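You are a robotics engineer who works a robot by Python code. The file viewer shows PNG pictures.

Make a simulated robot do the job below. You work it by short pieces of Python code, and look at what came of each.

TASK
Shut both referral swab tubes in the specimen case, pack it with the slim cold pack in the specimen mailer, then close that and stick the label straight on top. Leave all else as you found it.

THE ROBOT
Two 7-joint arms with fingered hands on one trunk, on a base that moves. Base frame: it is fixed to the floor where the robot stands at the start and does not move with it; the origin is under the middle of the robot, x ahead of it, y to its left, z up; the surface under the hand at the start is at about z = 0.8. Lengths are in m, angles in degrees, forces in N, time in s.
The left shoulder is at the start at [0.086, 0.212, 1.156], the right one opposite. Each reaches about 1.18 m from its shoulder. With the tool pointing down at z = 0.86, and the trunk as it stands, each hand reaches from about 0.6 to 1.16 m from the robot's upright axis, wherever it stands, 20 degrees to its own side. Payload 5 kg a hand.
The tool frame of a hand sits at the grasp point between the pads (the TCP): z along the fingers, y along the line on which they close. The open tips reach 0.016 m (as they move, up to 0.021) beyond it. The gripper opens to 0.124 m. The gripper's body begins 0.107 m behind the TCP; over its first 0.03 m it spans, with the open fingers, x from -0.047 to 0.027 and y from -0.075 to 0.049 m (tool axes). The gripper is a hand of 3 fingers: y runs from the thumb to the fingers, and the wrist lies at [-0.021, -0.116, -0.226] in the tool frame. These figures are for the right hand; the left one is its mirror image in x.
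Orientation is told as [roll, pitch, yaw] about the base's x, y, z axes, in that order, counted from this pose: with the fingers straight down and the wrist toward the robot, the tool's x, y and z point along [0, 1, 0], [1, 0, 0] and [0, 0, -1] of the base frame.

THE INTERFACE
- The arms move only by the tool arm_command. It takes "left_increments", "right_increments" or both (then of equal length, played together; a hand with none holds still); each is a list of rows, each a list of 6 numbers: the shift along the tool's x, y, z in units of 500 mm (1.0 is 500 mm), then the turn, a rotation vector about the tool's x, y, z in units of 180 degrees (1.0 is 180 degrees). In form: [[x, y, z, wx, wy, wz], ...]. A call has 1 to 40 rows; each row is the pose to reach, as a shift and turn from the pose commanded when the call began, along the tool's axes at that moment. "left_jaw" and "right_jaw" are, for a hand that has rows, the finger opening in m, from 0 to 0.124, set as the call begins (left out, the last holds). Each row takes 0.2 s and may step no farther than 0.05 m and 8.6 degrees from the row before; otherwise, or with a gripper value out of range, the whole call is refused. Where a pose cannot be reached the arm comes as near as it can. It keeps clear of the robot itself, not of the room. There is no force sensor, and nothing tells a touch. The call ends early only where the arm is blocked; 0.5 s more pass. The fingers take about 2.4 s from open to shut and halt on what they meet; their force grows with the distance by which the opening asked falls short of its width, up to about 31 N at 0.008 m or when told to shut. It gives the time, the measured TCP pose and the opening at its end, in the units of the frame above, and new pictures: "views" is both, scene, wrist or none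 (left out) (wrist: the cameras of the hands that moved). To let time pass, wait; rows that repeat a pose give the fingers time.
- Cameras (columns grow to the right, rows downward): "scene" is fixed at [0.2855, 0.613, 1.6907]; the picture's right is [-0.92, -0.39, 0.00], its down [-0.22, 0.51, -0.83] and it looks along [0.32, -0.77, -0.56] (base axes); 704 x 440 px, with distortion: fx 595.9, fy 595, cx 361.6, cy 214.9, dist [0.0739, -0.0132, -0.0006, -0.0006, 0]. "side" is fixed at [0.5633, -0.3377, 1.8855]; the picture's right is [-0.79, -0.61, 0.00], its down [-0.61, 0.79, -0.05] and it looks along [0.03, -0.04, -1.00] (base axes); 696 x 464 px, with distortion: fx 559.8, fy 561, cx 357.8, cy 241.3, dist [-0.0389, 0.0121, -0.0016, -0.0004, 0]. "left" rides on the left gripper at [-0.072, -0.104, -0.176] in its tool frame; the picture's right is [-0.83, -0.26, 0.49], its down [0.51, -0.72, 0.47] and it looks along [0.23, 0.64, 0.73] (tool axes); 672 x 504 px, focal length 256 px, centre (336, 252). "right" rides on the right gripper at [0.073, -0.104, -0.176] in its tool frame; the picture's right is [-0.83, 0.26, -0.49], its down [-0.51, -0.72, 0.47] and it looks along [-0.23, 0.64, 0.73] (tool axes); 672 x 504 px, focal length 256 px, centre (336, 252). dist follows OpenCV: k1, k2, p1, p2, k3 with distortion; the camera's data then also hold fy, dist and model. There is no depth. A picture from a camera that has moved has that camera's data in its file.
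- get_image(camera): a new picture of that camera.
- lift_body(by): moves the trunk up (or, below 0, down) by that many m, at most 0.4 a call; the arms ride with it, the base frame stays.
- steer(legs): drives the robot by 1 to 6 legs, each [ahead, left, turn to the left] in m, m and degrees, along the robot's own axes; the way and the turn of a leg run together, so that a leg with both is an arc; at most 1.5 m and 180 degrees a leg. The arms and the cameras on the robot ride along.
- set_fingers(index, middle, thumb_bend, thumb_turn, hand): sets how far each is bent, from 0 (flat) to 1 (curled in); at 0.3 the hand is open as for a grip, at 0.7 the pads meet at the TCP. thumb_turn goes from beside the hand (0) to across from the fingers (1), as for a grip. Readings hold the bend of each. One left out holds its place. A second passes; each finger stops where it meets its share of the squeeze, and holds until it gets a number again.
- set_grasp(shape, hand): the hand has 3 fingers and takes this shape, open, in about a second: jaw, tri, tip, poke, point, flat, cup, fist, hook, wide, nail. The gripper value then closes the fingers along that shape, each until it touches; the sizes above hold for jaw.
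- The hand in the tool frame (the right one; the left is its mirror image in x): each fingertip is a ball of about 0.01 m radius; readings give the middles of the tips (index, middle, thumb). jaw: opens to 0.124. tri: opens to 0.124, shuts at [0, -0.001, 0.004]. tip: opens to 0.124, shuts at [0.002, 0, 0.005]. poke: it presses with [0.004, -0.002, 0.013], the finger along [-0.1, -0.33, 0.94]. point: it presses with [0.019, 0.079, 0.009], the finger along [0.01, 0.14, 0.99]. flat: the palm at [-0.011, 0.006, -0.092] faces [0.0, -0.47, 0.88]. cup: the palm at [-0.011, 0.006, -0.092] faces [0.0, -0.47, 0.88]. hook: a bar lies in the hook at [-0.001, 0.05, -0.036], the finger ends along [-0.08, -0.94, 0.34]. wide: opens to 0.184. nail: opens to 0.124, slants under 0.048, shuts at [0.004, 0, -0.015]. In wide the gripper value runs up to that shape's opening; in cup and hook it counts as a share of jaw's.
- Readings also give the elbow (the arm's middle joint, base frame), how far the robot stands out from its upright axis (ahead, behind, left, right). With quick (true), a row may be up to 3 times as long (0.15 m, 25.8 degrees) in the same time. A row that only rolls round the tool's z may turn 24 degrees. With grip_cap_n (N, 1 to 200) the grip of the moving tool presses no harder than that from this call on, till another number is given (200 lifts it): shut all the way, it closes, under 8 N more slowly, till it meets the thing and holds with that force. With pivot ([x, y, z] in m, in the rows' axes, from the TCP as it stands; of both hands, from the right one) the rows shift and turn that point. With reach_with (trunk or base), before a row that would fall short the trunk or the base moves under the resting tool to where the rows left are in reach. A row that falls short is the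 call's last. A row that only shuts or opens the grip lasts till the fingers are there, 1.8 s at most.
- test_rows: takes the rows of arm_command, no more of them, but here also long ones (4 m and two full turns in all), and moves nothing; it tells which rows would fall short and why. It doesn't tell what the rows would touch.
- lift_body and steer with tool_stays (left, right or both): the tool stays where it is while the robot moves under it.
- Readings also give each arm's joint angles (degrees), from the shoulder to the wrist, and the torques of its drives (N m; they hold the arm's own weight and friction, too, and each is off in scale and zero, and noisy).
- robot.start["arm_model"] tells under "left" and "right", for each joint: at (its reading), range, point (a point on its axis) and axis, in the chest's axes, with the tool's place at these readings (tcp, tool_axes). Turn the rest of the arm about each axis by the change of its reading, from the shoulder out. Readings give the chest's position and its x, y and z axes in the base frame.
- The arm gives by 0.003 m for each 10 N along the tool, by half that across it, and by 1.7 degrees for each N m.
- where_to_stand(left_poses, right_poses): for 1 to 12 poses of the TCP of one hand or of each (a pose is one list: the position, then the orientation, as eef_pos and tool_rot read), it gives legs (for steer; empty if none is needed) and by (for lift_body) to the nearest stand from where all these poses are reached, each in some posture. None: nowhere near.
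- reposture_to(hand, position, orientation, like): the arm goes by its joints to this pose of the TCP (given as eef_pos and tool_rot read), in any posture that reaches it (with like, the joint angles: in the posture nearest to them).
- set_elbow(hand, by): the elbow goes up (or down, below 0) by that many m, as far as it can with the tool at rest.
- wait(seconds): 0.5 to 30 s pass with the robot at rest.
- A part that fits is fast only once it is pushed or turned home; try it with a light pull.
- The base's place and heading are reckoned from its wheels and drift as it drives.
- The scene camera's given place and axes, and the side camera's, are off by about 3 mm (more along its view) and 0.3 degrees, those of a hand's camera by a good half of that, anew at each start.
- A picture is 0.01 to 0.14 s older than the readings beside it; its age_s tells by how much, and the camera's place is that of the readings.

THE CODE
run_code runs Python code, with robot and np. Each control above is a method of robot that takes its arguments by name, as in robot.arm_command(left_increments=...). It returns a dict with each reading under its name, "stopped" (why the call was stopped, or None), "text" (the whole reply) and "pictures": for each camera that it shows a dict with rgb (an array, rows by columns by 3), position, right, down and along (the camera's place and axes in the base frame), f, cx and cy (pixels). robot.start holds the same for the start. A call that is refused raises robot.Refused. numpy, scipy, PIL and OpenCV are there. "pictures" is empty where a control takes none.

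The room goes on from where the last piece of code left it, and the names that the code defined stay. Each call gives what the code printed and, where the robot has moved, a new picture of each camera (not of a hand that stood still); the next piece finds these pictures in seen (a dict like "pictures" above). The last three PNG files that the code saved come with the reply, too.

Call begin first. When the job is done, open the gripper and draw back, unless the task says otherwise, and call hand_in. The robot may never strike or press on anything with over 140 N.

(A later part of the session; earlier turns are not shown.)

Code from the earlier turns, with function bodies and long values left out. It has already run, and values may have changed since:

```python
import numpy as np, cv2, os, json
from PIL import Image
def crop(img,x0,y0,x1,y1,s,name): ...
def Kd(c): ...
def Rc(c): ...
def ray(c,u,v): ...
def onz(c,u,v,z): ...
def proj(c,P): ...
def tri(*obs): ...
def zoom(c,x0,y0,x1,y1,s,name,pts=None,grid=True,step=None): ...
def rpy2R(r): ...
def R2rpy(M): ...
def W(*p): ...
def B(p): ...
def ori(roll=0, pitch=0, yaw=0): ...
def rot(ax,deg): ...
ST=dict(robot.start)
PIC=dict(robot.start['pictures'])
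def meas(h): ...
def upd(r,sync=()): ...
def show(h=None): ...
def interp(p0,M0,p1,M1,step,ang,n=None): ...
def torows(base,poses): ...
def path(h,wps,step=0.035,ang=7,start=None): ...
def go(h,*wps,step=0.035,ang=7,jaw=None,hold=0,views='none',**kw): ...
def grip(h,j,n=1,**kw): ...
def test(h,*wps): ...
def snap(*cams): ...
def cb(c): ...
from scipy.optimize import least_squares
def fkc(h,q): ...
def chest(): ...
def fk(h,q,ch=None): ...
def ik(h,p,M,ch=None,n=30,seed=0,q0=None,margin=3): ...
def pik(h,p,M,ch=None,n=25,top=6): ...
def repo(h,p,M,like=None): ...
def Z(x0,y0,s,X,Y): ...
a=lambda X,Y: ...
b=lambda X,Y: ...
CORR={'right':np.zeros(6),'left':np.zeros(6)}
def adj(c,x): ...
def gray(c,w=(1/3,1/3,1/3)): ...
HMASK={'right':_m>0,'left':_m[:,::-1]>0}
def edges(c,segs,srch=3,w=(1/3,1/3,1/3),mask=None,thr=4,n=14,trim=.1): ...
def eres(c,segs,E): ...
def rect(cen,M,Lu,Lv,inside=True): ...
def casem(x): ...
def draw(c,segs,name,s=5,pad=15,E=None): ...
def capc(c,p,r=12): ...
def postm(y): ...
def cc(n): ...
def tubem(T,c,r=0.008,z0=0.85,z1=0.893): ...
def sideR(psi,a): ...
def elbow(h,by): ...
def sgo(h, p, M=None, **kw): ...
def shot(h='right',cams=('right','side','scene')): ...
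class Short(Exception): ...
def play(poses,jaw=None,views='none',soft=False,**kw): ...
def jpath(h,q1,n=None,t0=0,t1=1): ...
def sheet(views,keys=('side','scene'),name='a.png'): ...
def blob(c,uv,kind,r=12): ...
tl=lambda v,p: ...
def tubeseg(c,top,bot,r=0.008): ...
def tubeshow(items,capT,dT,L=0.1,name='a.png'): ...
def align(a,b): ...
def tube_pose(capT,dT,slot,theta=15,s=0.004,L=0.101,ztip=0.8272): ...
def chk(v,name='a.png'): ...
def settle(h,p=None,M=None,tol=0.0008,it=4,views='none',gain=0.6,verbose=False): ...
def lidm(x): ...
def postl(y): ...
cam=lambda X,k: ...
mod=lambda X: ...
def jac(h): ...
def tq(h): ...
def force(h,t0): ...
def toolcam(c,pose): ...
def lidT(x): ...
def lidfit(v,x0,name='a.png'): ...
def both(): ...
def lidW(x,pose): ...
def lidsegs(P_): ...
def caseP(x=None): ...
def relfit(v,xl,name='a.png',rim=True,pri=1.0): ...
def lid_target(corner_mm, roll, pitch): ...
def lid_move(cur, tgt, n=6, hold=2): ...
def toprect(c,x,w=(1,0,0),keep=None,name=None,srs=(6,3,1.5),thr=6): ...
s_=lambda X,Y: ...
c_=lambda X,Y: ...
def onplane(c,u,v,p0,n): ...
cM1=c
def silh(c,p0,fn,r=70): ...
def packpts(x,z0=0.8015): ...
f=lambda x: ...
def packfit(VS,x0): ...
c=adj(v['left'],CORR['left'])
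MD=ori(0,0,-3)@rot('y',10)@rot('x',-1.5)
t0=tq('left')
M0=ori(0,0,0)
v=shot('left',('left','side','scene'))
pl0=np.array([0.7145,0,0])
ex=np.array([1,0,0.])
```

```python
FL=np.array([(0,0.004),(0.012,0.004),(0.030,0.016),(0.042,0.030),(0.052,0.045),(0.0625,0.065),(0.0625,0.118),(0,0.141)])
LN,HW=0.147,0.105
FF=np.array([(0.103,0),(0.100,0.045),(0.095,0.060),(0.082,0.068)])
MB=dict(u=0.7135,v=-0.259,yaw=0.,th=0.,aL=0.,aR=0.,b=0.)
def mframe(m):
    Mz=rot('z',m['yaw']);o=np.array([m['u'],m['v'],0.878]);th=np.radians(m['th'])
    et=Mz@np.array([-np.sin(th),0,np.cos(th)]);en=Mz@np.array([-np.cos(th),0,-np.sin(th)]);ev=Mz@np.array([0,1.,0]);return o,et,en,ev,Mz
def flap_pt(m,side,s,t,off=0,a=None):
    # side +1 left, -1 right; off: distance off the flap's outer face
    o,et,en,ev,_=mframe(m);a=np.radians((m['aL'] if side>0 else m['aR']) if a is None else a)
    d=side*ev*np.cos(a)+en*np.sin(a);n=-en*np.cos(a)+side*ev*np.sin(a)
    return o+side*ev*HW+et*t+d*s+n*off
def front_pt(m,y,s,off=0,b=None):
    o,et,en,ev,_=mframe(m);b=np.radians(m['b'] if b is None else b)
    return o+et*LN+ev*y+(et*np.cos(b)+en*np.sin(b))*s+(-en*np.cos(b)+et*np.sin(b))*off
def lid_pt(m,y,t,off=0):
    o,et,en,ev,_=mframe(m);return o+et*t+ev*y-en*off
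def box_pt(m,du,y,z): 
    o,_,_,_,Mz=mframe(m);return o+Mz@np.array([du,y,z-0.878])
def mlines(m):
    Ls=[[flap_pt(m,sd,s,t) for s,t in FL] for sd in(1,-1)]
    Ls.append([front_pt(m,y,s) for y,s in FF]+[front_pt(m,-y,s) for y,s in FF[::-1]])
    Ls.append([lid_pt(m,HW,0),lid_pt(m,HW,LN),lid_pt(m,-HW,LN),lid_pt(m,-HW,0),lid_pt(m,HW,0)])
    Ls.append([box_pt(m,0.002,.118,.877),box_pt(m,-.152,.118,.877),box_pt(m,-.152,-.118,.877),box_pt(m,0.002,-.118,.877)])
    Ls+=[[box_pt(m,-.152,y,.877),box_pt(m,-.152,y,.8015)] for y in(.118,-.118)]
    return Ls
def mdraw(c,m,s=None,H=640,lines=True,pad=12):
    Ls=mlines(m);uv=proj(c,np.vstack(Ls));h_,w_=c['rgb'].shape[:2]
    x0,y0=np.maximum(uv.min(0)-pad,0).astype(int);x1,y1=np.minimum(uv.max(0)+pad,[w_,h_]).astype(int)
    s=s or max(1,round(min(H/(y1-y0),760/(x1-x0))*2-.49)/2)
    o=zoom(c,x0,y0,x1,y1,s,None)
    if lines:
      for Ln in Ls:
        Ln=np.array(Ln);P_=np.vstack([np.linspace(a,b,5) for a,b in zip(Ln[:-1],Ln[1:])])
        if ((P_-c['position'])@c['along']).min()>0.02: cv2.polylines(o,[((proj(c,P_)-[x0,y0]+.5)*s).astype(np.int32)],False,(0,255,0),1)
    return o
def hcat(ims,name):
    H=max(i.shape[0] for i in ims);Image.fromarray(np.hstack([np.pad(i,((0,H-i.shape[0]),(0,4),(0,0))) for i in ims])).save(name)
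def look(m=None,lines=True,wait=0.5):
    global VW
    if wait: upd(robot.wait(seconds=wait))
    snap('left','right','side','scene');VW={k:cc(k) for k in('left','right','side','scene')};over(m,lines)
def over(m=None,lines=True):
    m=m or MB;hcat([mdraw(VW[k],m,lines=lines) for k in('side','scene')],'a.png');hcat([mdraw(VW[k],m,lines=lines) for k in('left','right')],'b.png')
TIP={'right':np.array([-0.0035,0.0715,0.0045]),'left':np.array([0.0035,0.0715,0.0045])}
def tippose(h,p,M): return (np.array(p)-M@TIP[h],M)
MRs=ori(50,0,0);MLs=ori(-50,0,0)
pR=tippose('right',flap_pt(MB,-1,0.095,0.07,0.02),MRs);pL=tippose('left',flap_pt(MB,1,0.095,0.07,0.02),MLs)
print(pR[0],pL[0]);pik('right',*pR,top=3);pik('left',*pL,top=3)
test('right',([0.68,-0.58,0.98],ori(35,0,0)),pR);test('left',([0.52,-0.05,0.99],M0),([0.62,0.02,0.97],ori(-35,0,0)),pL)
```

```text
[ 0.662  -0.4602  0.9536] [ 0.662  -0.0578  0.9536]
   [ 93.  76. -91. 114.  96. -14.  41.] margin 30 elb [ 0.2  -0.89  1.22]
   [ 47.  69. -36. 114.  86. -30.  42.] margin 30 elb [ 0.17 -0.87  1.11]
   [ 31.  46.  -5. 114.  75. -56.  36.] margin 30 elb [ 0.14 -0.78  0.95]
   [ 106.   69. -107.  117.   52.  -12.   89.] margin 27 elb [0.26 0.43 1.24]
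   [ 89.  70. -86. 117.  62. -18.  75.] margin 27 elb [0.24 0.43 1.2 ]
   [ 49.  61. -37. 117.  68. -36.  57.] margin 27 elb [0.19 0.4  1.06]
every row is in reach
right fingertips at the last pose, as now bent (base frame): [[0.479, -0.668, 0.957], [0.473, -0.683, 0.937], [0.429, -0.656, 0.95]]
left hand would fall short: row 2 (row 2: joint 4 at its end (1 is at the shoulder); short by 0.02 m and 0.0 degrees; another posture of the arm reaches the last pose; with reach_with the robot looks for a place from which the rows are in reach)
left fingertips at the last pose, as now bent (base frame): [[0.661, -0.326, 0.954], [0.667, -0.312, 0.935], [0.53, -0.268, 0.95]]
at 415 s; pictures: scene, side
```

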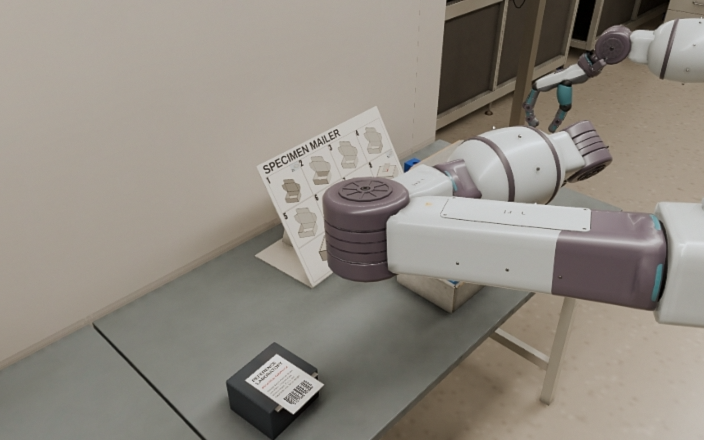

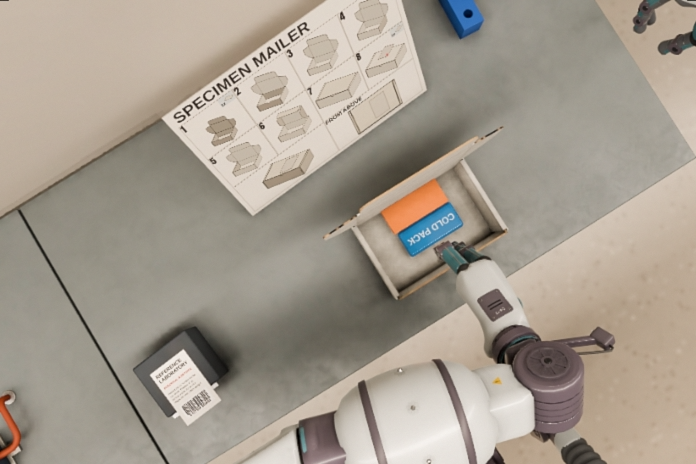

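```python
MRs=ori(42,0,0);MLs=ori(-42,0,0)
pR=tippose('right',flap_pt(MB,-1,0.098,0.07,0.02),MRs);pL=tippose('left',flap_pt(MB,1,0.098,0.07,0.02),MLs)
go('left',([0.575,-0.2,0.98],M0),([0.59,-0.06,0.98],ori(-20,0,0)),([0.63,0.0,0.97],MLs),pL,step=0.03);show('left')
go('right',([0.68,-0.58,0.98],ori(30,0,0)),pR,jaw=0.124,grip_cap_n=200,step=0.03);show('right')
look()
```

```text
left p [ 0.6641 -0.0575  0.9503] rpy [-41.8   0.3   0.1] err [ 2.1 -1.9 -3.4] open 0.1157 q [95.7, 68.7, -92.6, 118.8, 55.3, -25.0, 80.5] elb [0.26 0.43 1.21]
right p [ 0.6625 -0.4625  0.953 ] rpy [42.2  0.2  0.1] err [ 0.5 -0.1 -0.7] open 0.1173 q [77.1, 75.0, -71.2, 115.5, 76.7, -25.6, 54.0] elb [ 0.2  -0.88  1.2 ]
at 426 s; pictures: scene, right, left, side, a.png, b.png
```

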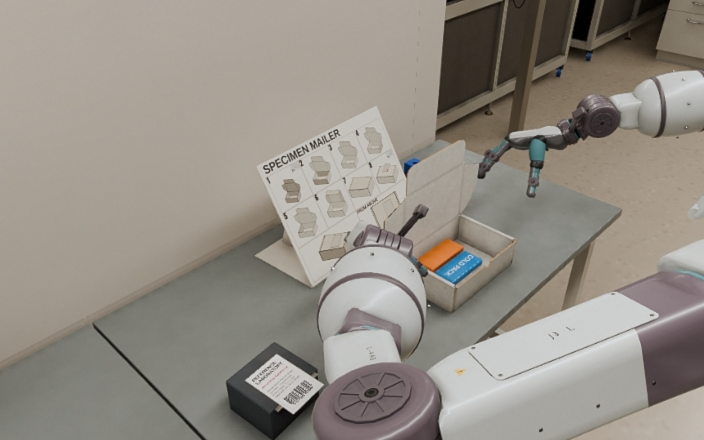

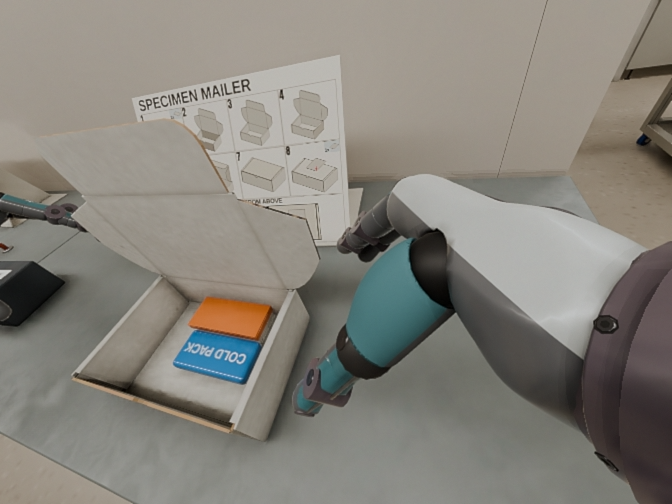

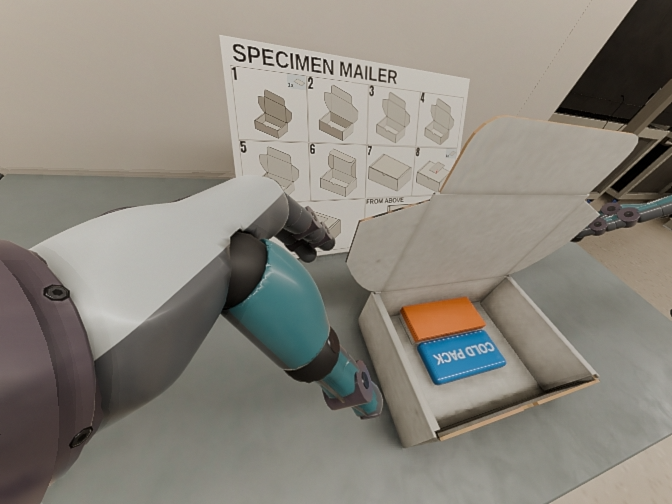

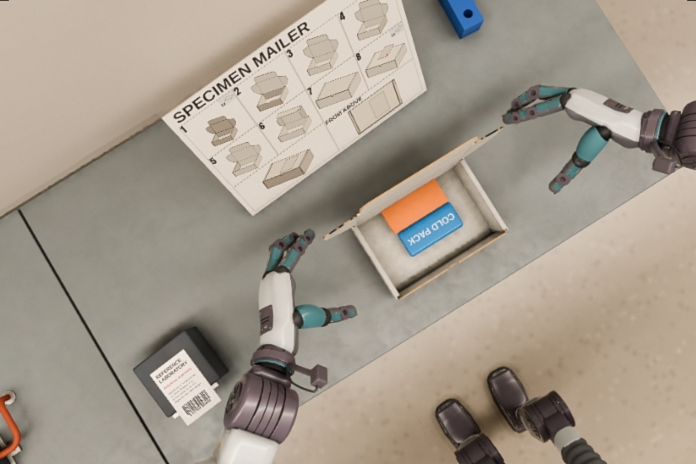

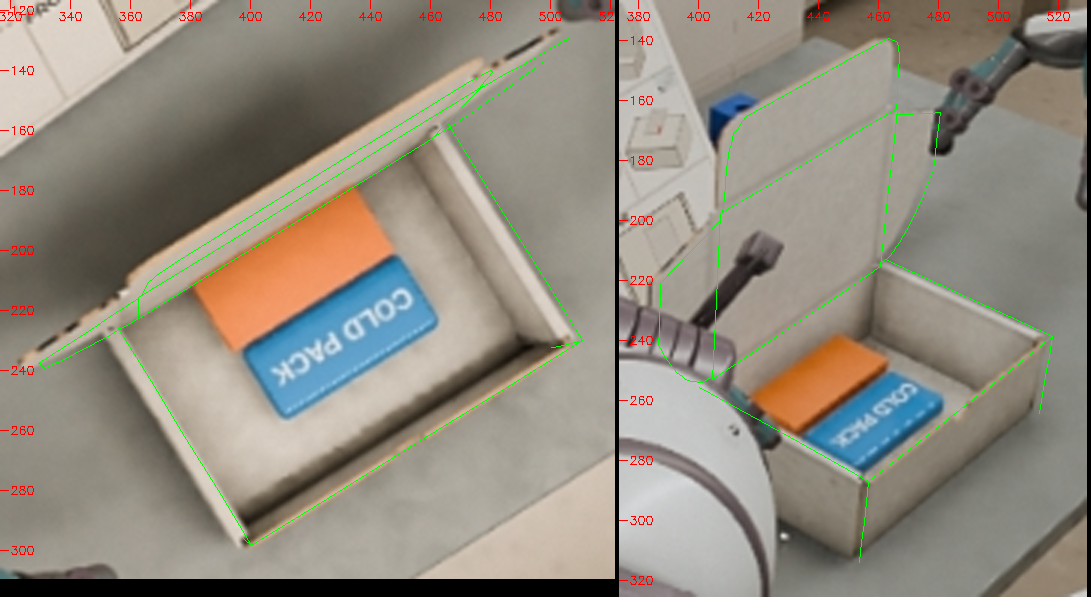

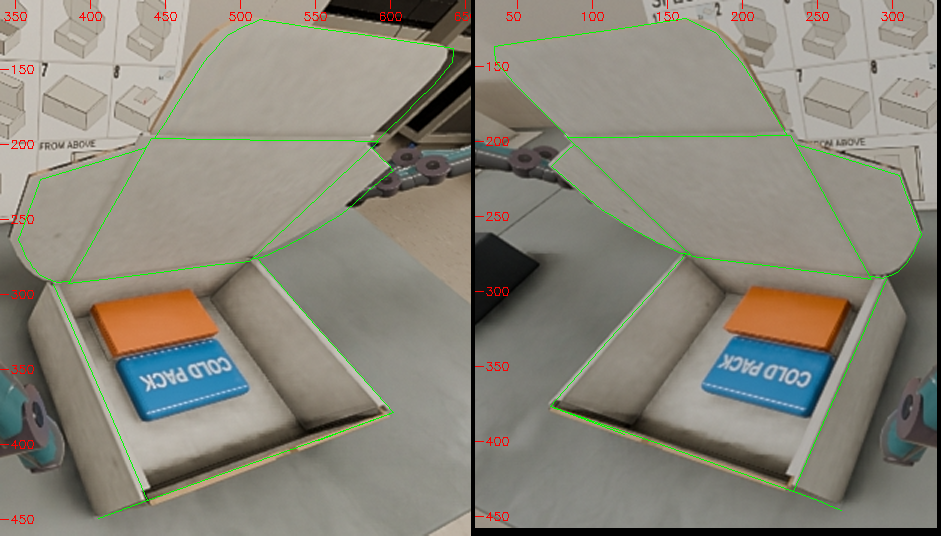

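```python
MB.update(u=0.7145,v=-0.2555,th=-0.5)
def tips(h):
    p,M=meas(h);return np.array(ST[h+'_fingertips'])@M.T+p
for h in TIP: TIP[h]=np.mean(ST[h+'_fingertips'][:2],0)
print(TIP)
def arc(h,side,a0,a1,s=0.04,t=0.065,off=0.0105,M=None,da=4,m=None):
    m=m or MB;n=max(1,int(abs(a1-a0)/da))
    return [tippose(h,flap_pt(m,side,s,t,off,a),M(a) if callable(M) else M) for a in np.linspace(a0,a1,n+1)]
go('right',tippose('right',flap_pt(MB,-1,0.04,0.065,0.02),MRs),step=0.012,hold=2);t0=tq('right')
play({'right':arc('right',-1,0,40,M=MRs)+[arc('right',-1,0,40,M=MRs)[-1]]});print(force('right',t0),tips('right'))
look(dict(MB,aR=40))
```

```text
{'right': array([-0.003 ,  0.0686,  0.0053]), 'left': array([0.0038, 0.0716, 0.0047])}
[0.0706 0.2101 1.3961] [[ 0.6953 -0.3902  0.9499]
 [ 0.6999 -0.4073  0.9332]
 [ 0.556  -0.3985  0.9466]]
at 436 s; pictures: scene, right, side, a.png, b.png
```

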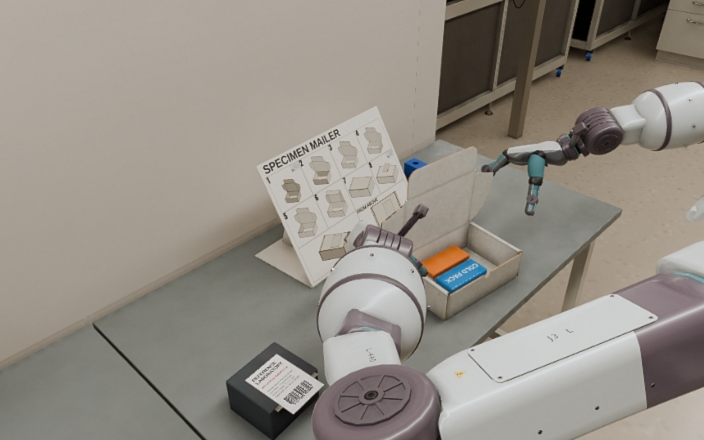

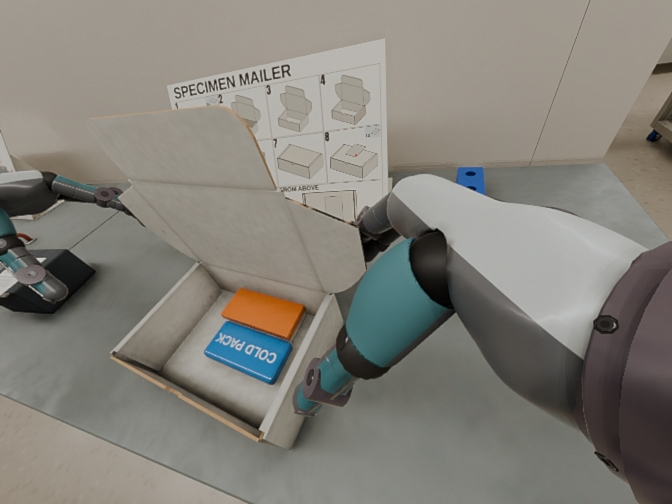

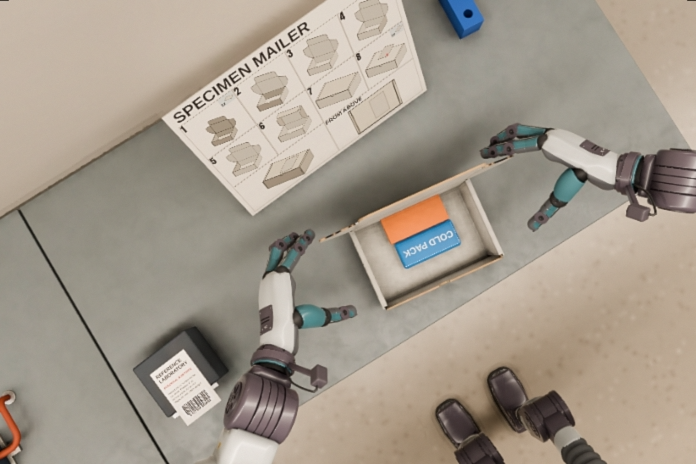

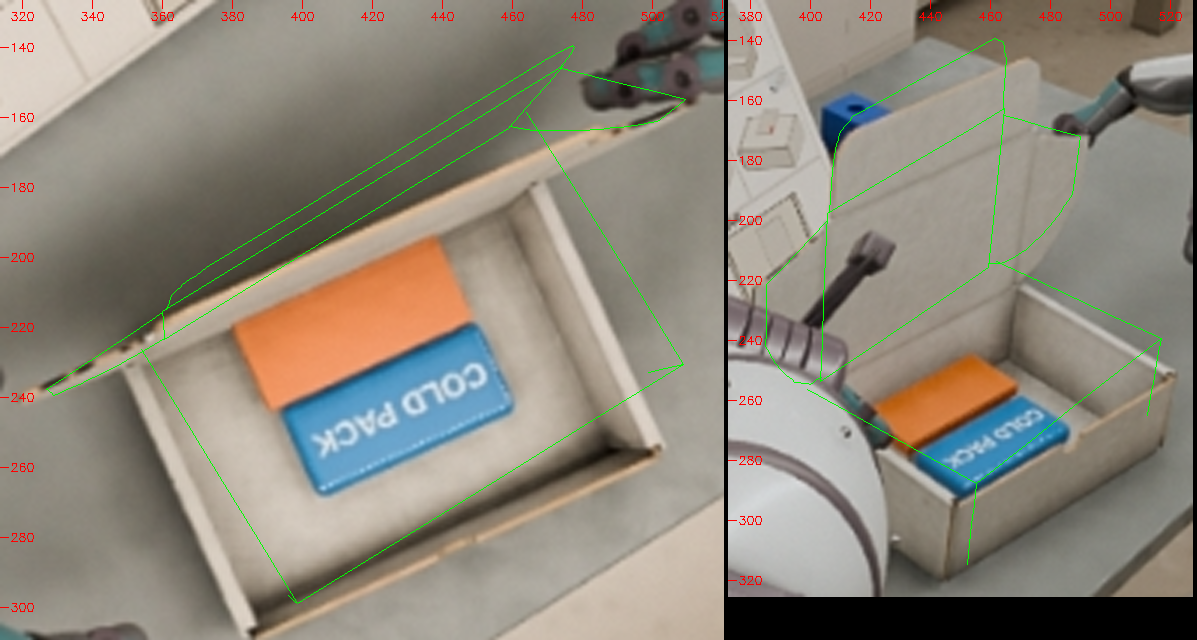

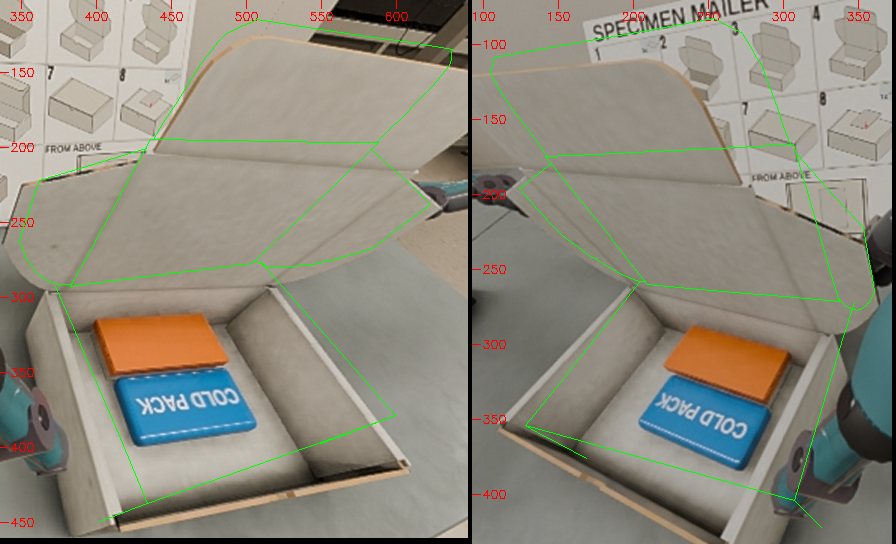

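```python
NP={'FL':lambda m:box_pt(m,-.152,.118,.877),'FR':lambda m:box_pt(m,-.152,-.118,.877),'RL':lambda m:box_pt(m,.002,.118,.877),'RR':lambda m:box_pt(m,.002,-.118,.877),
    'tL':lambda m:flap_pt(m,1,.0625,.118),'tR':lambda m:flap_pt(m,-1,.0625,.118),'bL':lambda m:flap_pt(m,1,.0625,.065),'bR':lambda m:flap_pt(m,-1,.0625,.065),
    'lL':lambda m:lid_pt(m,HW,LN),'lR':lambda m:lid_pt(m,-HW,LN),'fL':lambda m:front_pt(m,.093,.063),'fR':lambda m:front_pt(m,-.093,.063)}
SC=dict(u=1e-3,v=1e-3,yaw=1,th=1,aL=1,aR=1,b=1)
def mfit(obs,keys,m0=None):
    m0=dict(m0 or MB);mk=lambda x:dict(m0,**dict(zip(keys,map(float,x))))
    f=lambda x:np.concatenate([proj(VW[k],NP[n](mk(x)))[0]-[u,v] for k,n,u,v in obs])
    s=least_squares(f,[m0[k] for k in keys],x_scale=[SC[k] for k in keys],loss='soft_l1');m=mk(s.x);print({k:round(x,4) for k,x in m.items()},s.fun.round(0));return m
def mrefine(m0,keys,cams=('left','right','side','scene'),srs=(4,2.5,1.5),parts=None):
    # polarity-free edge refinement of the outline
    m0=dict(m0);mk=lambda x:dict(m0,**dict(zip(keys,map(float,x))));x0=np.array([m0[k] for k in keys]);x=x0.copy();sc=np.array([SC[k] for k in keys])
    def segs(m):
        Ls=mlines(m);out=[]
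        for j,Ln in enumerate(Ls):
            if j==3 or (parts and j not in parts):continue
            for a,b in zip(Ln[:-1],Ln[1:]):
                if np.linalg.norm(a-b)>0.017:out.append((a,b,a+np.array([.013,.017,.011])))
        return out
    for sr in srs:
        S=segs(mk(x));E={}
        for k in cams:
            c=VW[k];e1={(e[0],e[1]):e for e in edges(c,S,sr,thr=7,n=6,mask=HMASK.get(k))};e2={(e[0],e[1]):e for e in edges(c,[(a,b,2*a-d) for a,b,d in S],sr,thr=7,n=6,mask=HMASK.get(k))}
            E[k]=[]
            for key in set(e1)|set(e2):
                es=[d[key] for d in(e1,e2) if key in d];E[k].append(es[0] if len(es)==1 else (key[0],key[1],(es[0][2]+es[1][2])/2,es[0][3]))
        f=lambda x:np.r_[np.concatenate([eres(VW[k],segs(mk(x)),E[k]) for k in cams]),(x-x0)/sc*0.1]
        x=least_squares(f,x,x_scale=sc,loss='cauchy',f_scale=1,max_nfev=8).x
    m=mk(x);print({k:round(v,4) for k,v in m.items()});return m
MB=mfit([('side','FL',385,309.5),('side','FR',503.5,255),('side','RR',469,178),('side','RL',349,233),('side','tL',320,241),('side','tR',510,158.5),('left','FR',611,412),('left','FL',417,456),('right','FL',110,354),('right','FR',259,443),('left','lL',437,202),('right','lR',279,193)],['u','v','yaw','th','aL','aR'])
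MB=mrefine(MB,['u','v','yaw','th','aL','aR','b']);over()
```

```text
{'u': 0.6934, 'v': -0.2446, 'yaw': -6.9597, 'th': 1.0944, 'aL': -3.7974, 'aR': 2.4422, 'b': 0.0} [ 2.  0.  1.  0. -0.  0.  2. -1.  2. -0.  3. -0.  1.  7. -8. -1. -2.  1.  3. -4. -4.  1. -1. -2.]
{'u': 0.694, 'v': -0.2438, 'yaw': -6.9303, 'th': 2.8046, 'aL': -9.1975, 'aR': -4.0912, 'b': -6.1186}
at 436 s; pictures: a.png, b.png
```

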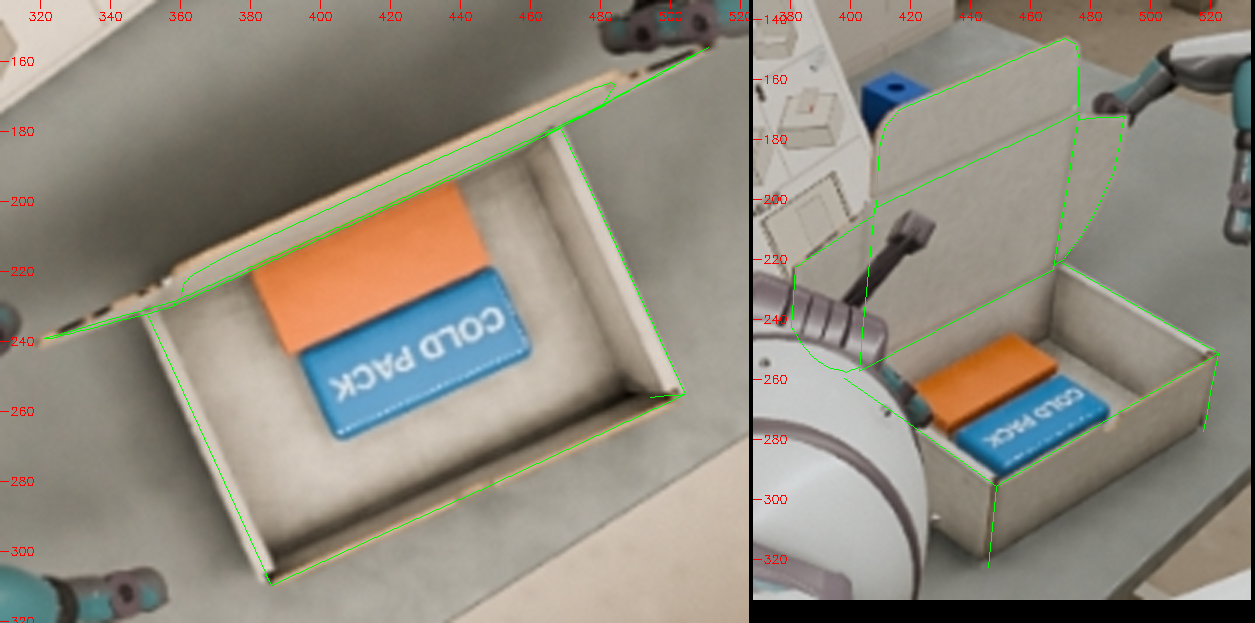

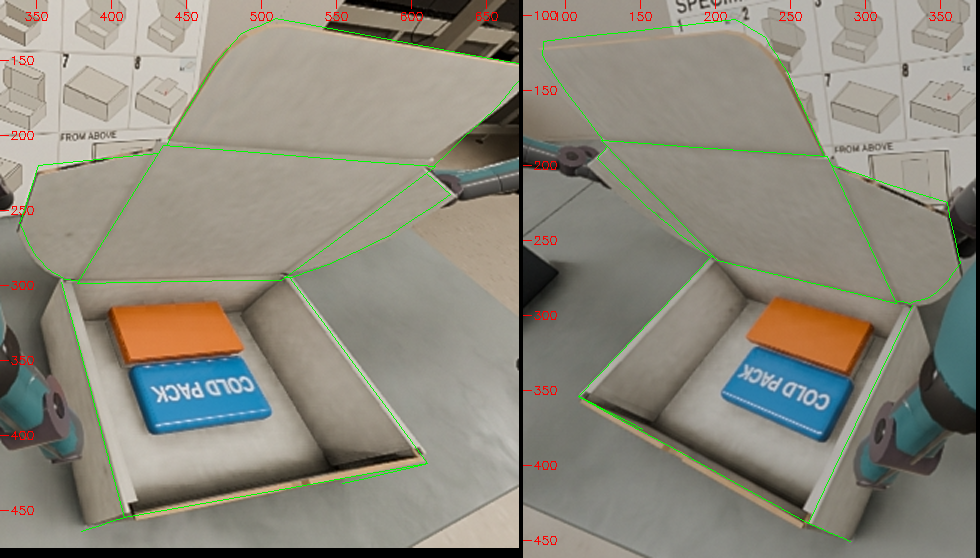

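```python
MB.update(th=0.5,aL=0,aR=0,b=0)
def bori(roll=0,pitch=0,yaw=0,m=None): return rot('z',(m or MB)['yaw'])@ori(roll,pitch,yaw)
go('right',tippose('right',flap_pt(MB,-1,0.04,0.06,0.022),bori(42)),step=0.01)
hp=box_pt(MB,-0.084,0.02,0.84);MH=bori(-12,0,0)
wp=[([0.62,-0.05,0.96],None),(hp+[0,0.01,0.10],MH)]
test('left',*wp,(hp,MH))
go('left',*wp,jaw=0.012,step=0.02,hold=3);show('left')
go('left',(hp+[0,0,0.006],MH),step=0.015,hold=2);tl0=tq('left');print(meas('left')[0])
for z in(0.838,0.833,0.829,0.826,0.823):
    go('left',(np.r_[hp[:2],z],MH),hold=1);F=force('left',tl0);print(z,meas('left')[0],F.round(1))
    if F[2]>18:break
look()
```

```text
every row is in reach
left fingertips at the last pose, as now bent (base frame): [[0.554, -0.461, 0.835], [0.566, -0.441, 0.829], [0.431, -0.387, 0.836]]
left p [ 0.6142 -0.2087  0.9386] rpy [-12.    0.5  -6.7] err [ 1.1 -4.8 -1.4] open 0.0124 q [102.1, 44.9, -94.3, 126.9, 40.6, -68.2, 88.6] elb [0.42 0.3  1.2 ]
[ 0.6136 -0.2152  0.8439]
0.838 [ 0.6135 -0.2152  0.8394] [-0.3  2.2  7. ]
0.833 [ 0.6157 -0.2152  0.8379] [ 2.6 -1.1 12.7]
0.829 [ 0.6156 -0.215   0.8379] [ 1.1  0.8 22.9]
at 452 s; pictures: scene, right, left, side, a.png, b.png
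```

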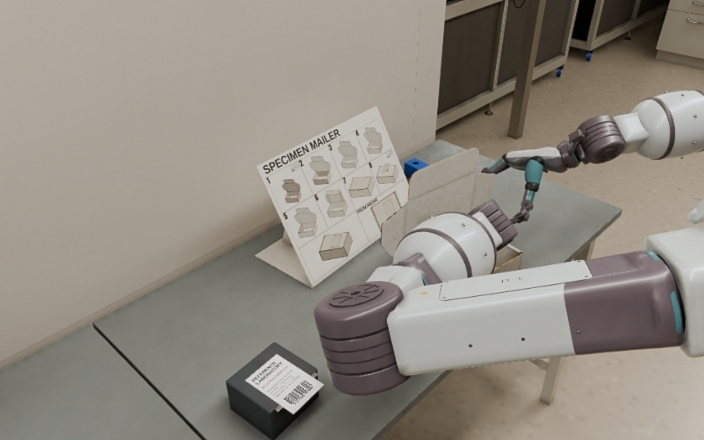

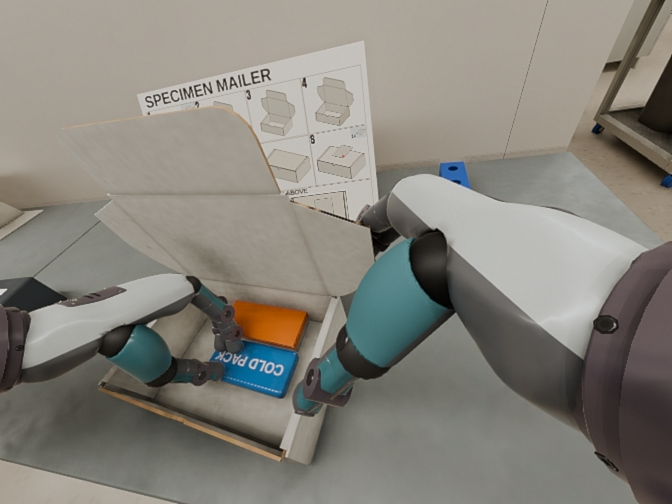

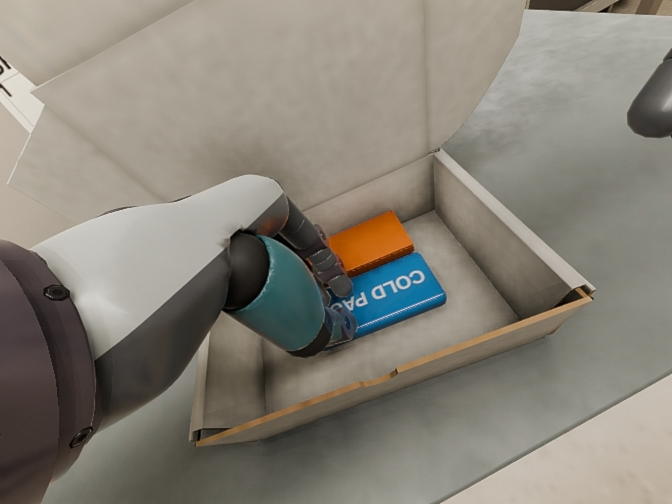

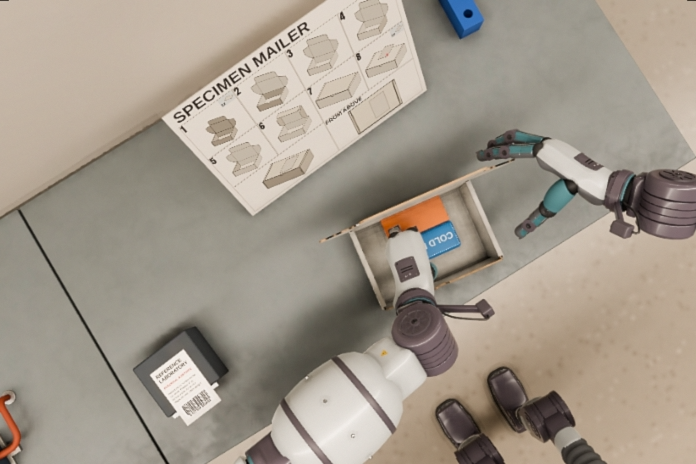

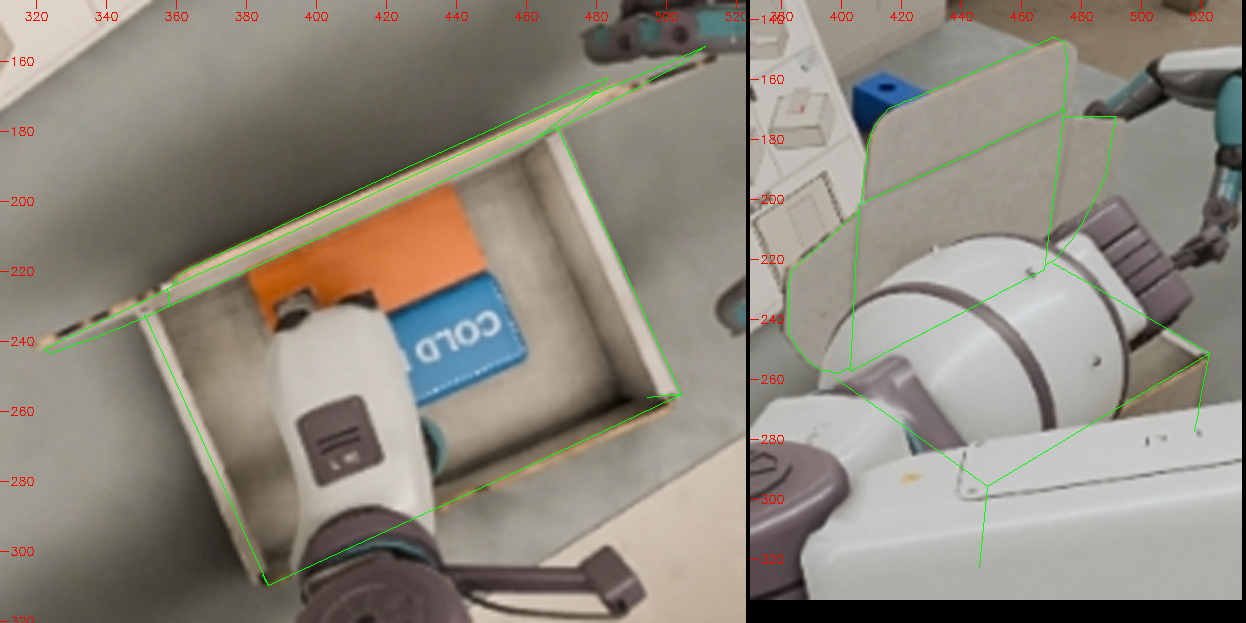

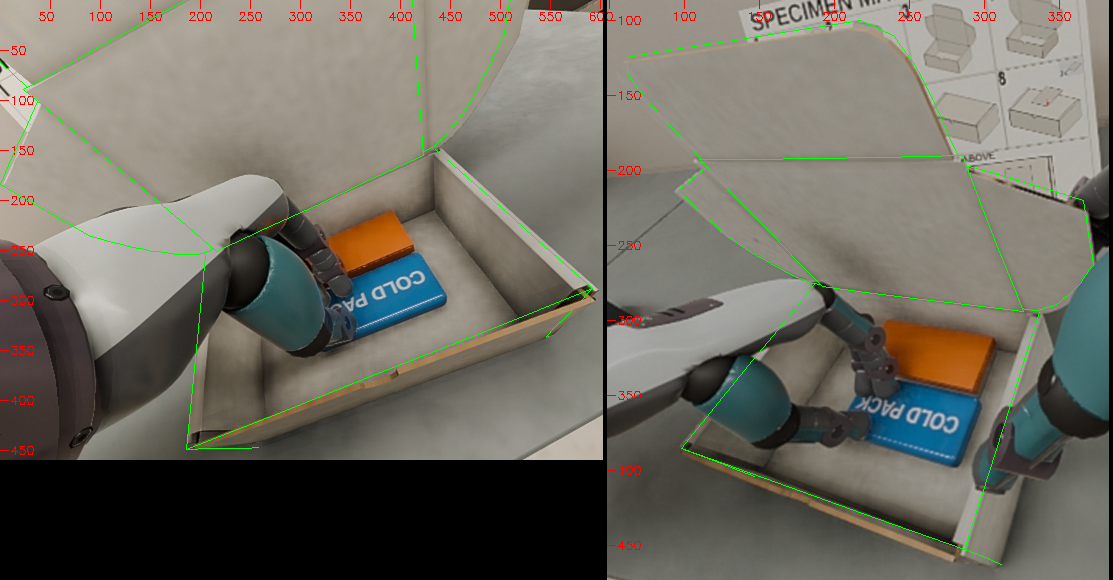

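```python
zoom(VW['right'],85,330,330,480,6,'a.png');zoom(VW['left'],170,250,620,470,3.4,'b.png');print(force('left',tl0))
```

```text
[ 1.8432 -0.7834 20.018 ]
at 452 s; pictures: a.png, b.png
```

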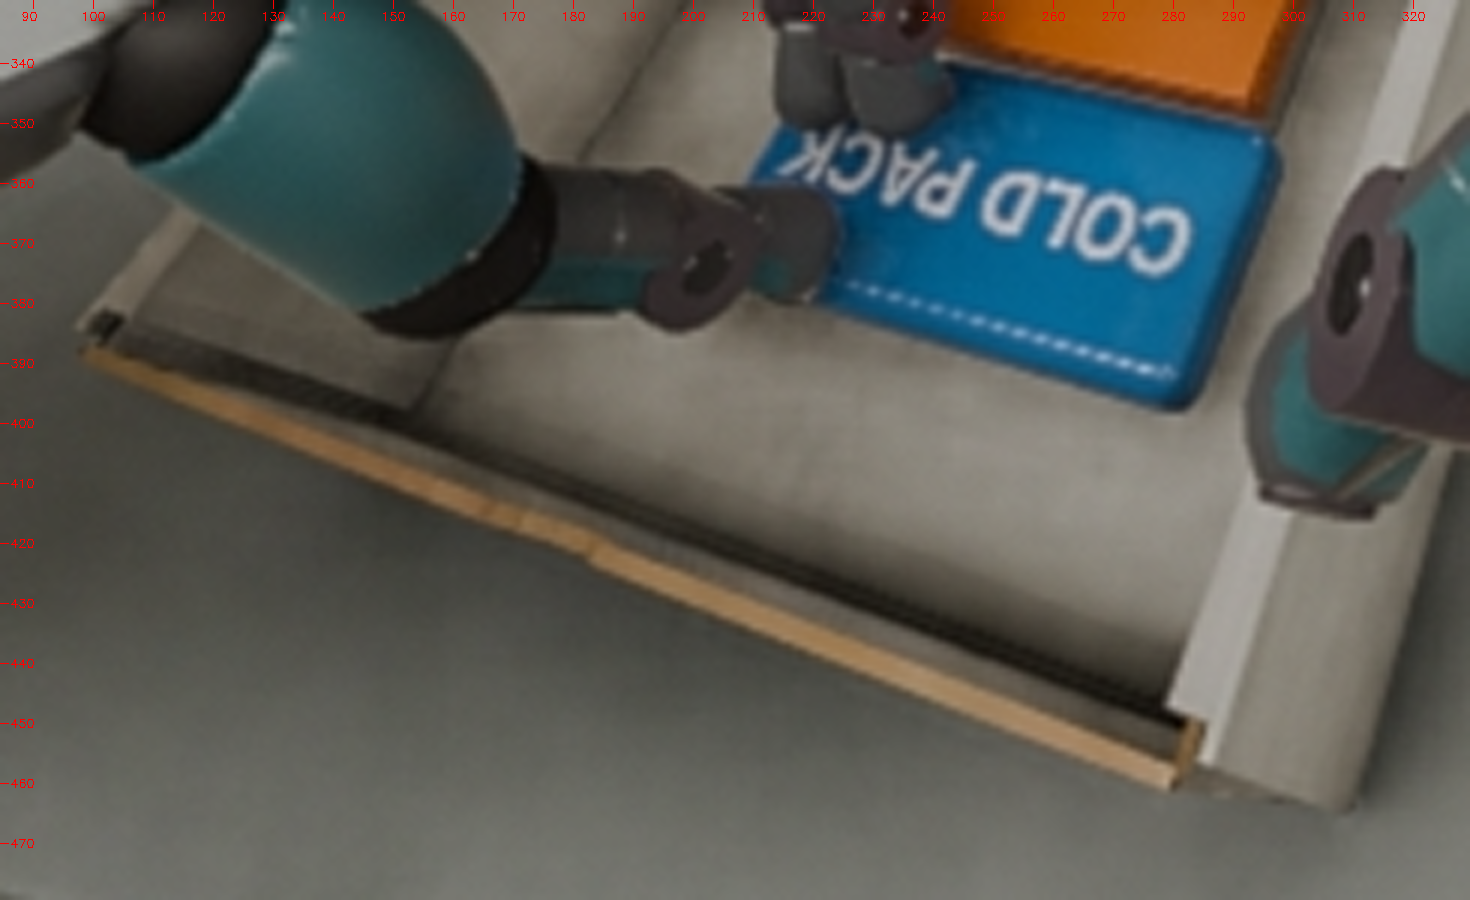

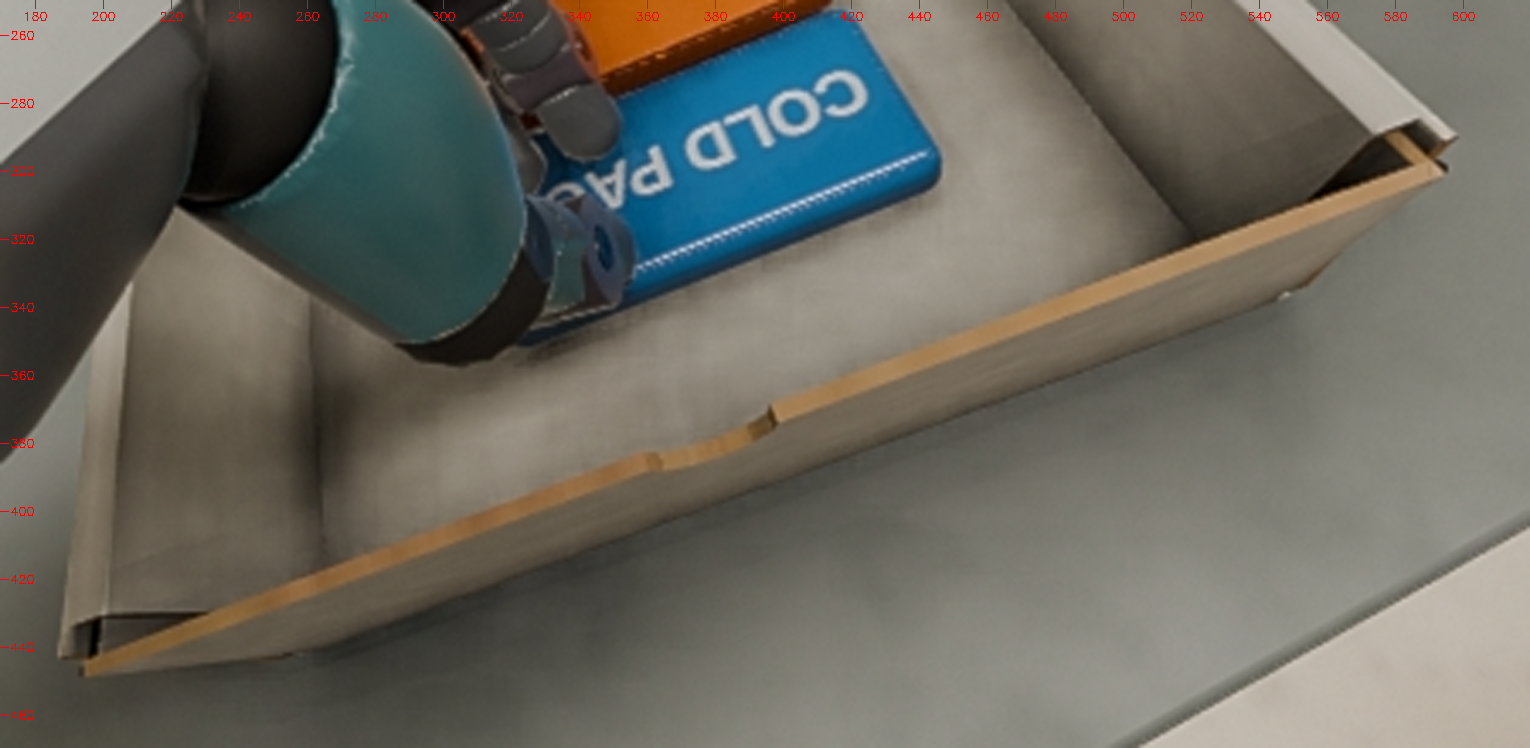

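```python
pre_=VW
go('left',(np.r_[hp[:2],0.846],MH),step=0.006,hold=2);look()
hcat([zoom(q['side'],340,170,515,320,4.5,None) for q in(pre_,VW)],'a.png');hcat([zoom(q['right'],85,330,330,480,3.2,None) for q in(pre_,VW)],'b.png')
```

```text
at 459 s; pictures: scene, left, side, a.png, b.png
```

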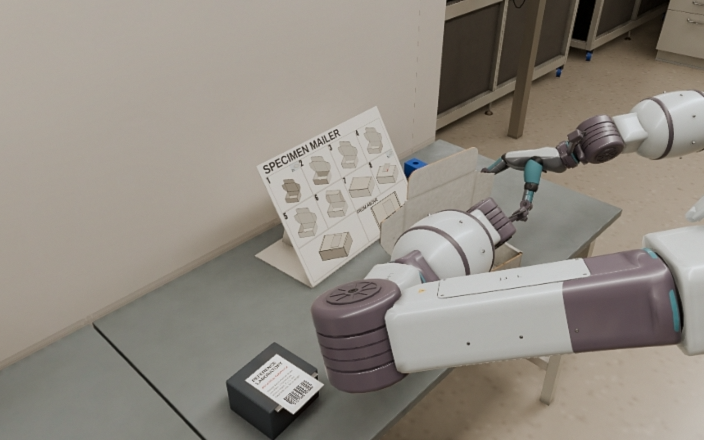

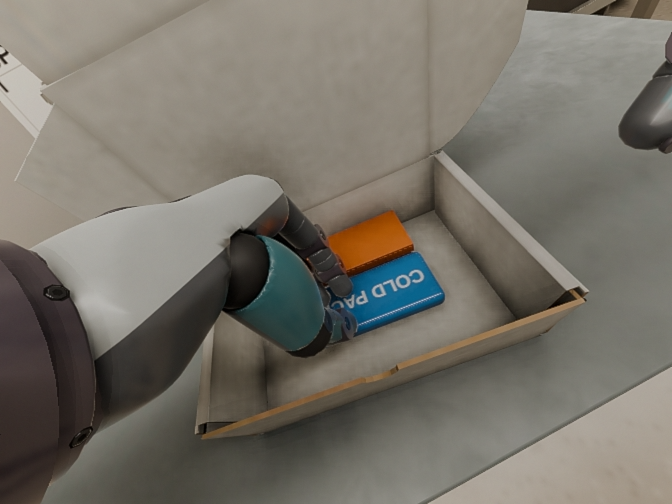

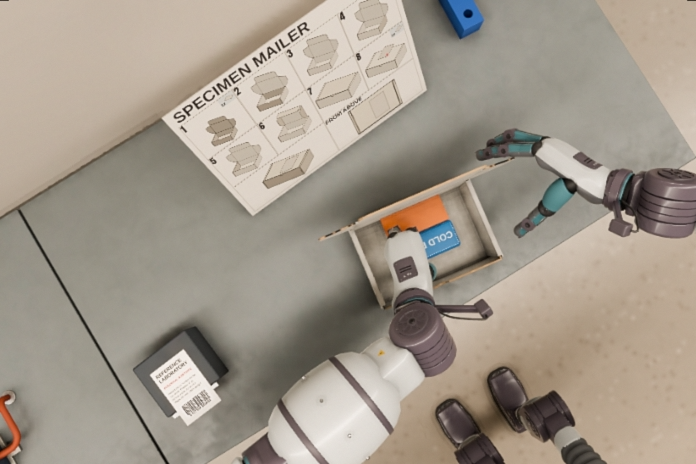

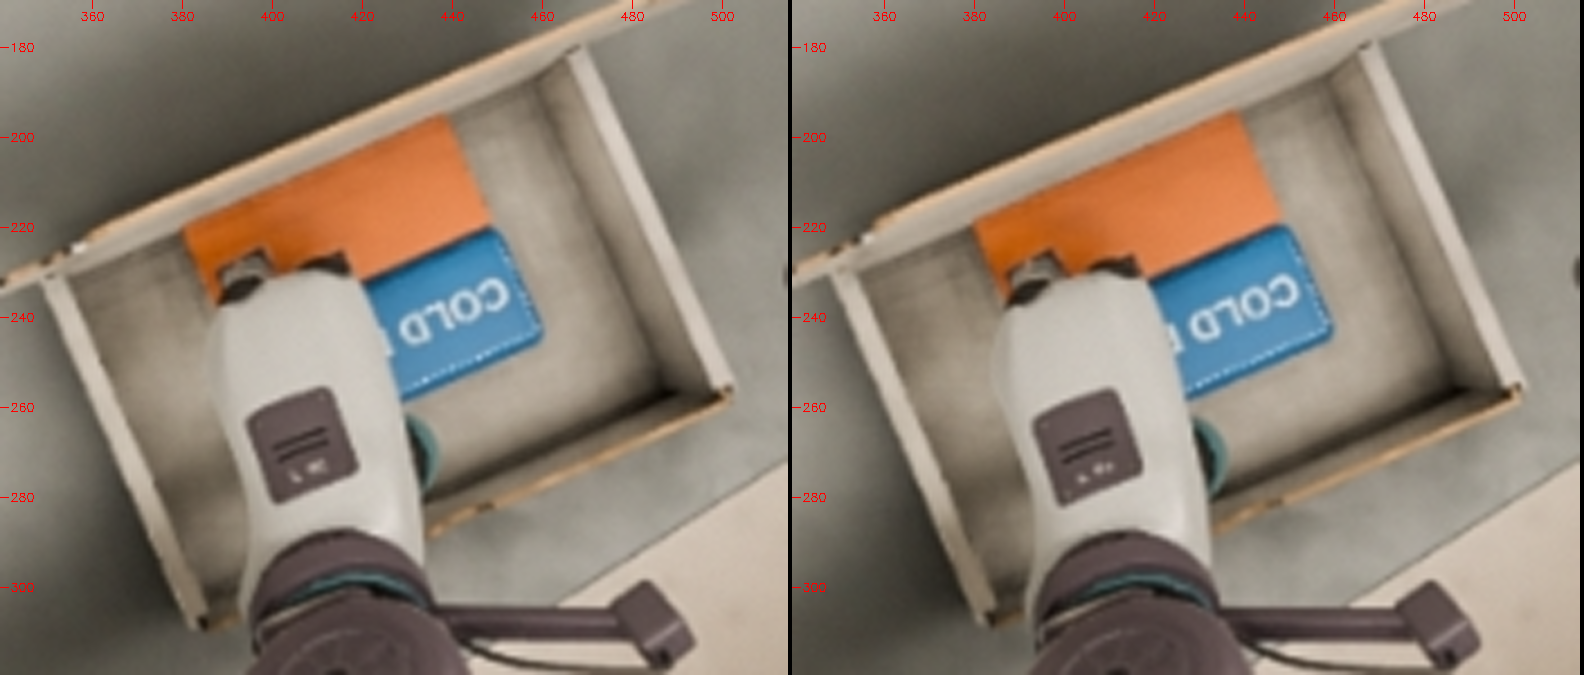

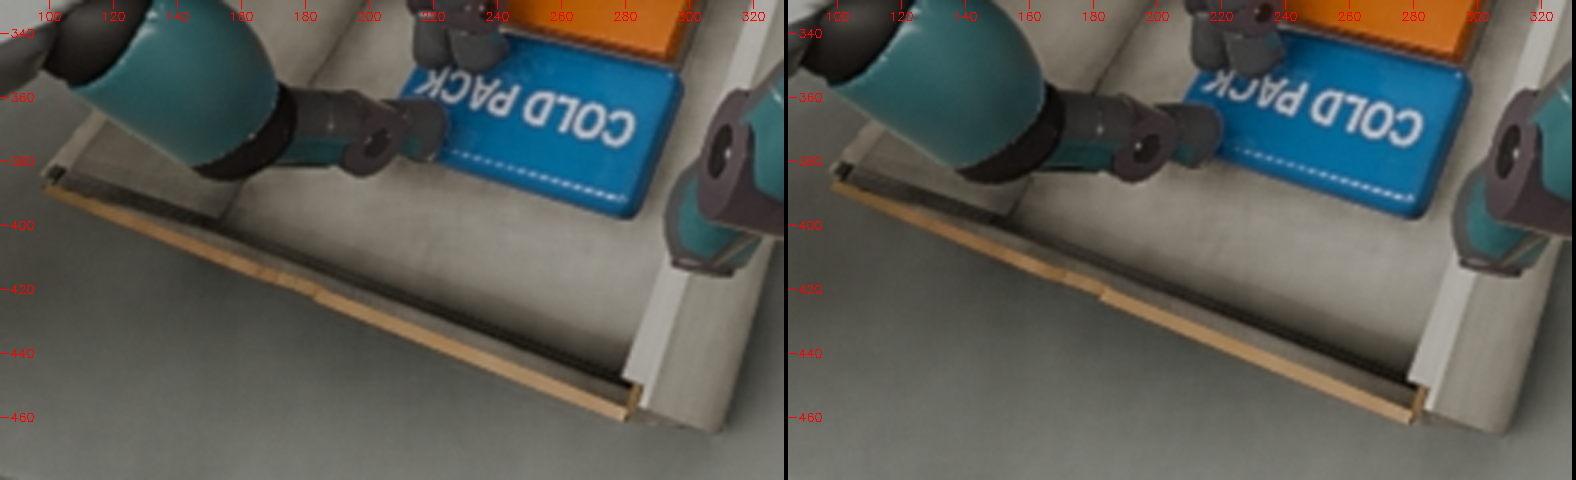

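```python
go('left',(np.r_[hp[:2],0.8305],MH),step=0.004,hold=2);print(force('left',tl0))
MB.update(u=0.693,v=-0.2425,yaw=-7.2)
t0=tq('right')
ps=arc('right',-1,0,50,s=0.038,t=0.056,M=bori(42));play({'right':ps+[ps[-1]]});print(force('right',t0),tips('right'))
look(dict(MB,aR=50))
```

```text
[ 5.1787  3.424  18.5228]
[ 5.6593 -3.4723 -0.2907] [[ 0.6516 -0.3718  0.9441]
 [ 0.6531 -0.3884  0.9288]
 [ 0.5123 -0.361   0.9415]]
at 469 s; pictures: scene, right, left, side, a.png, b.png
```

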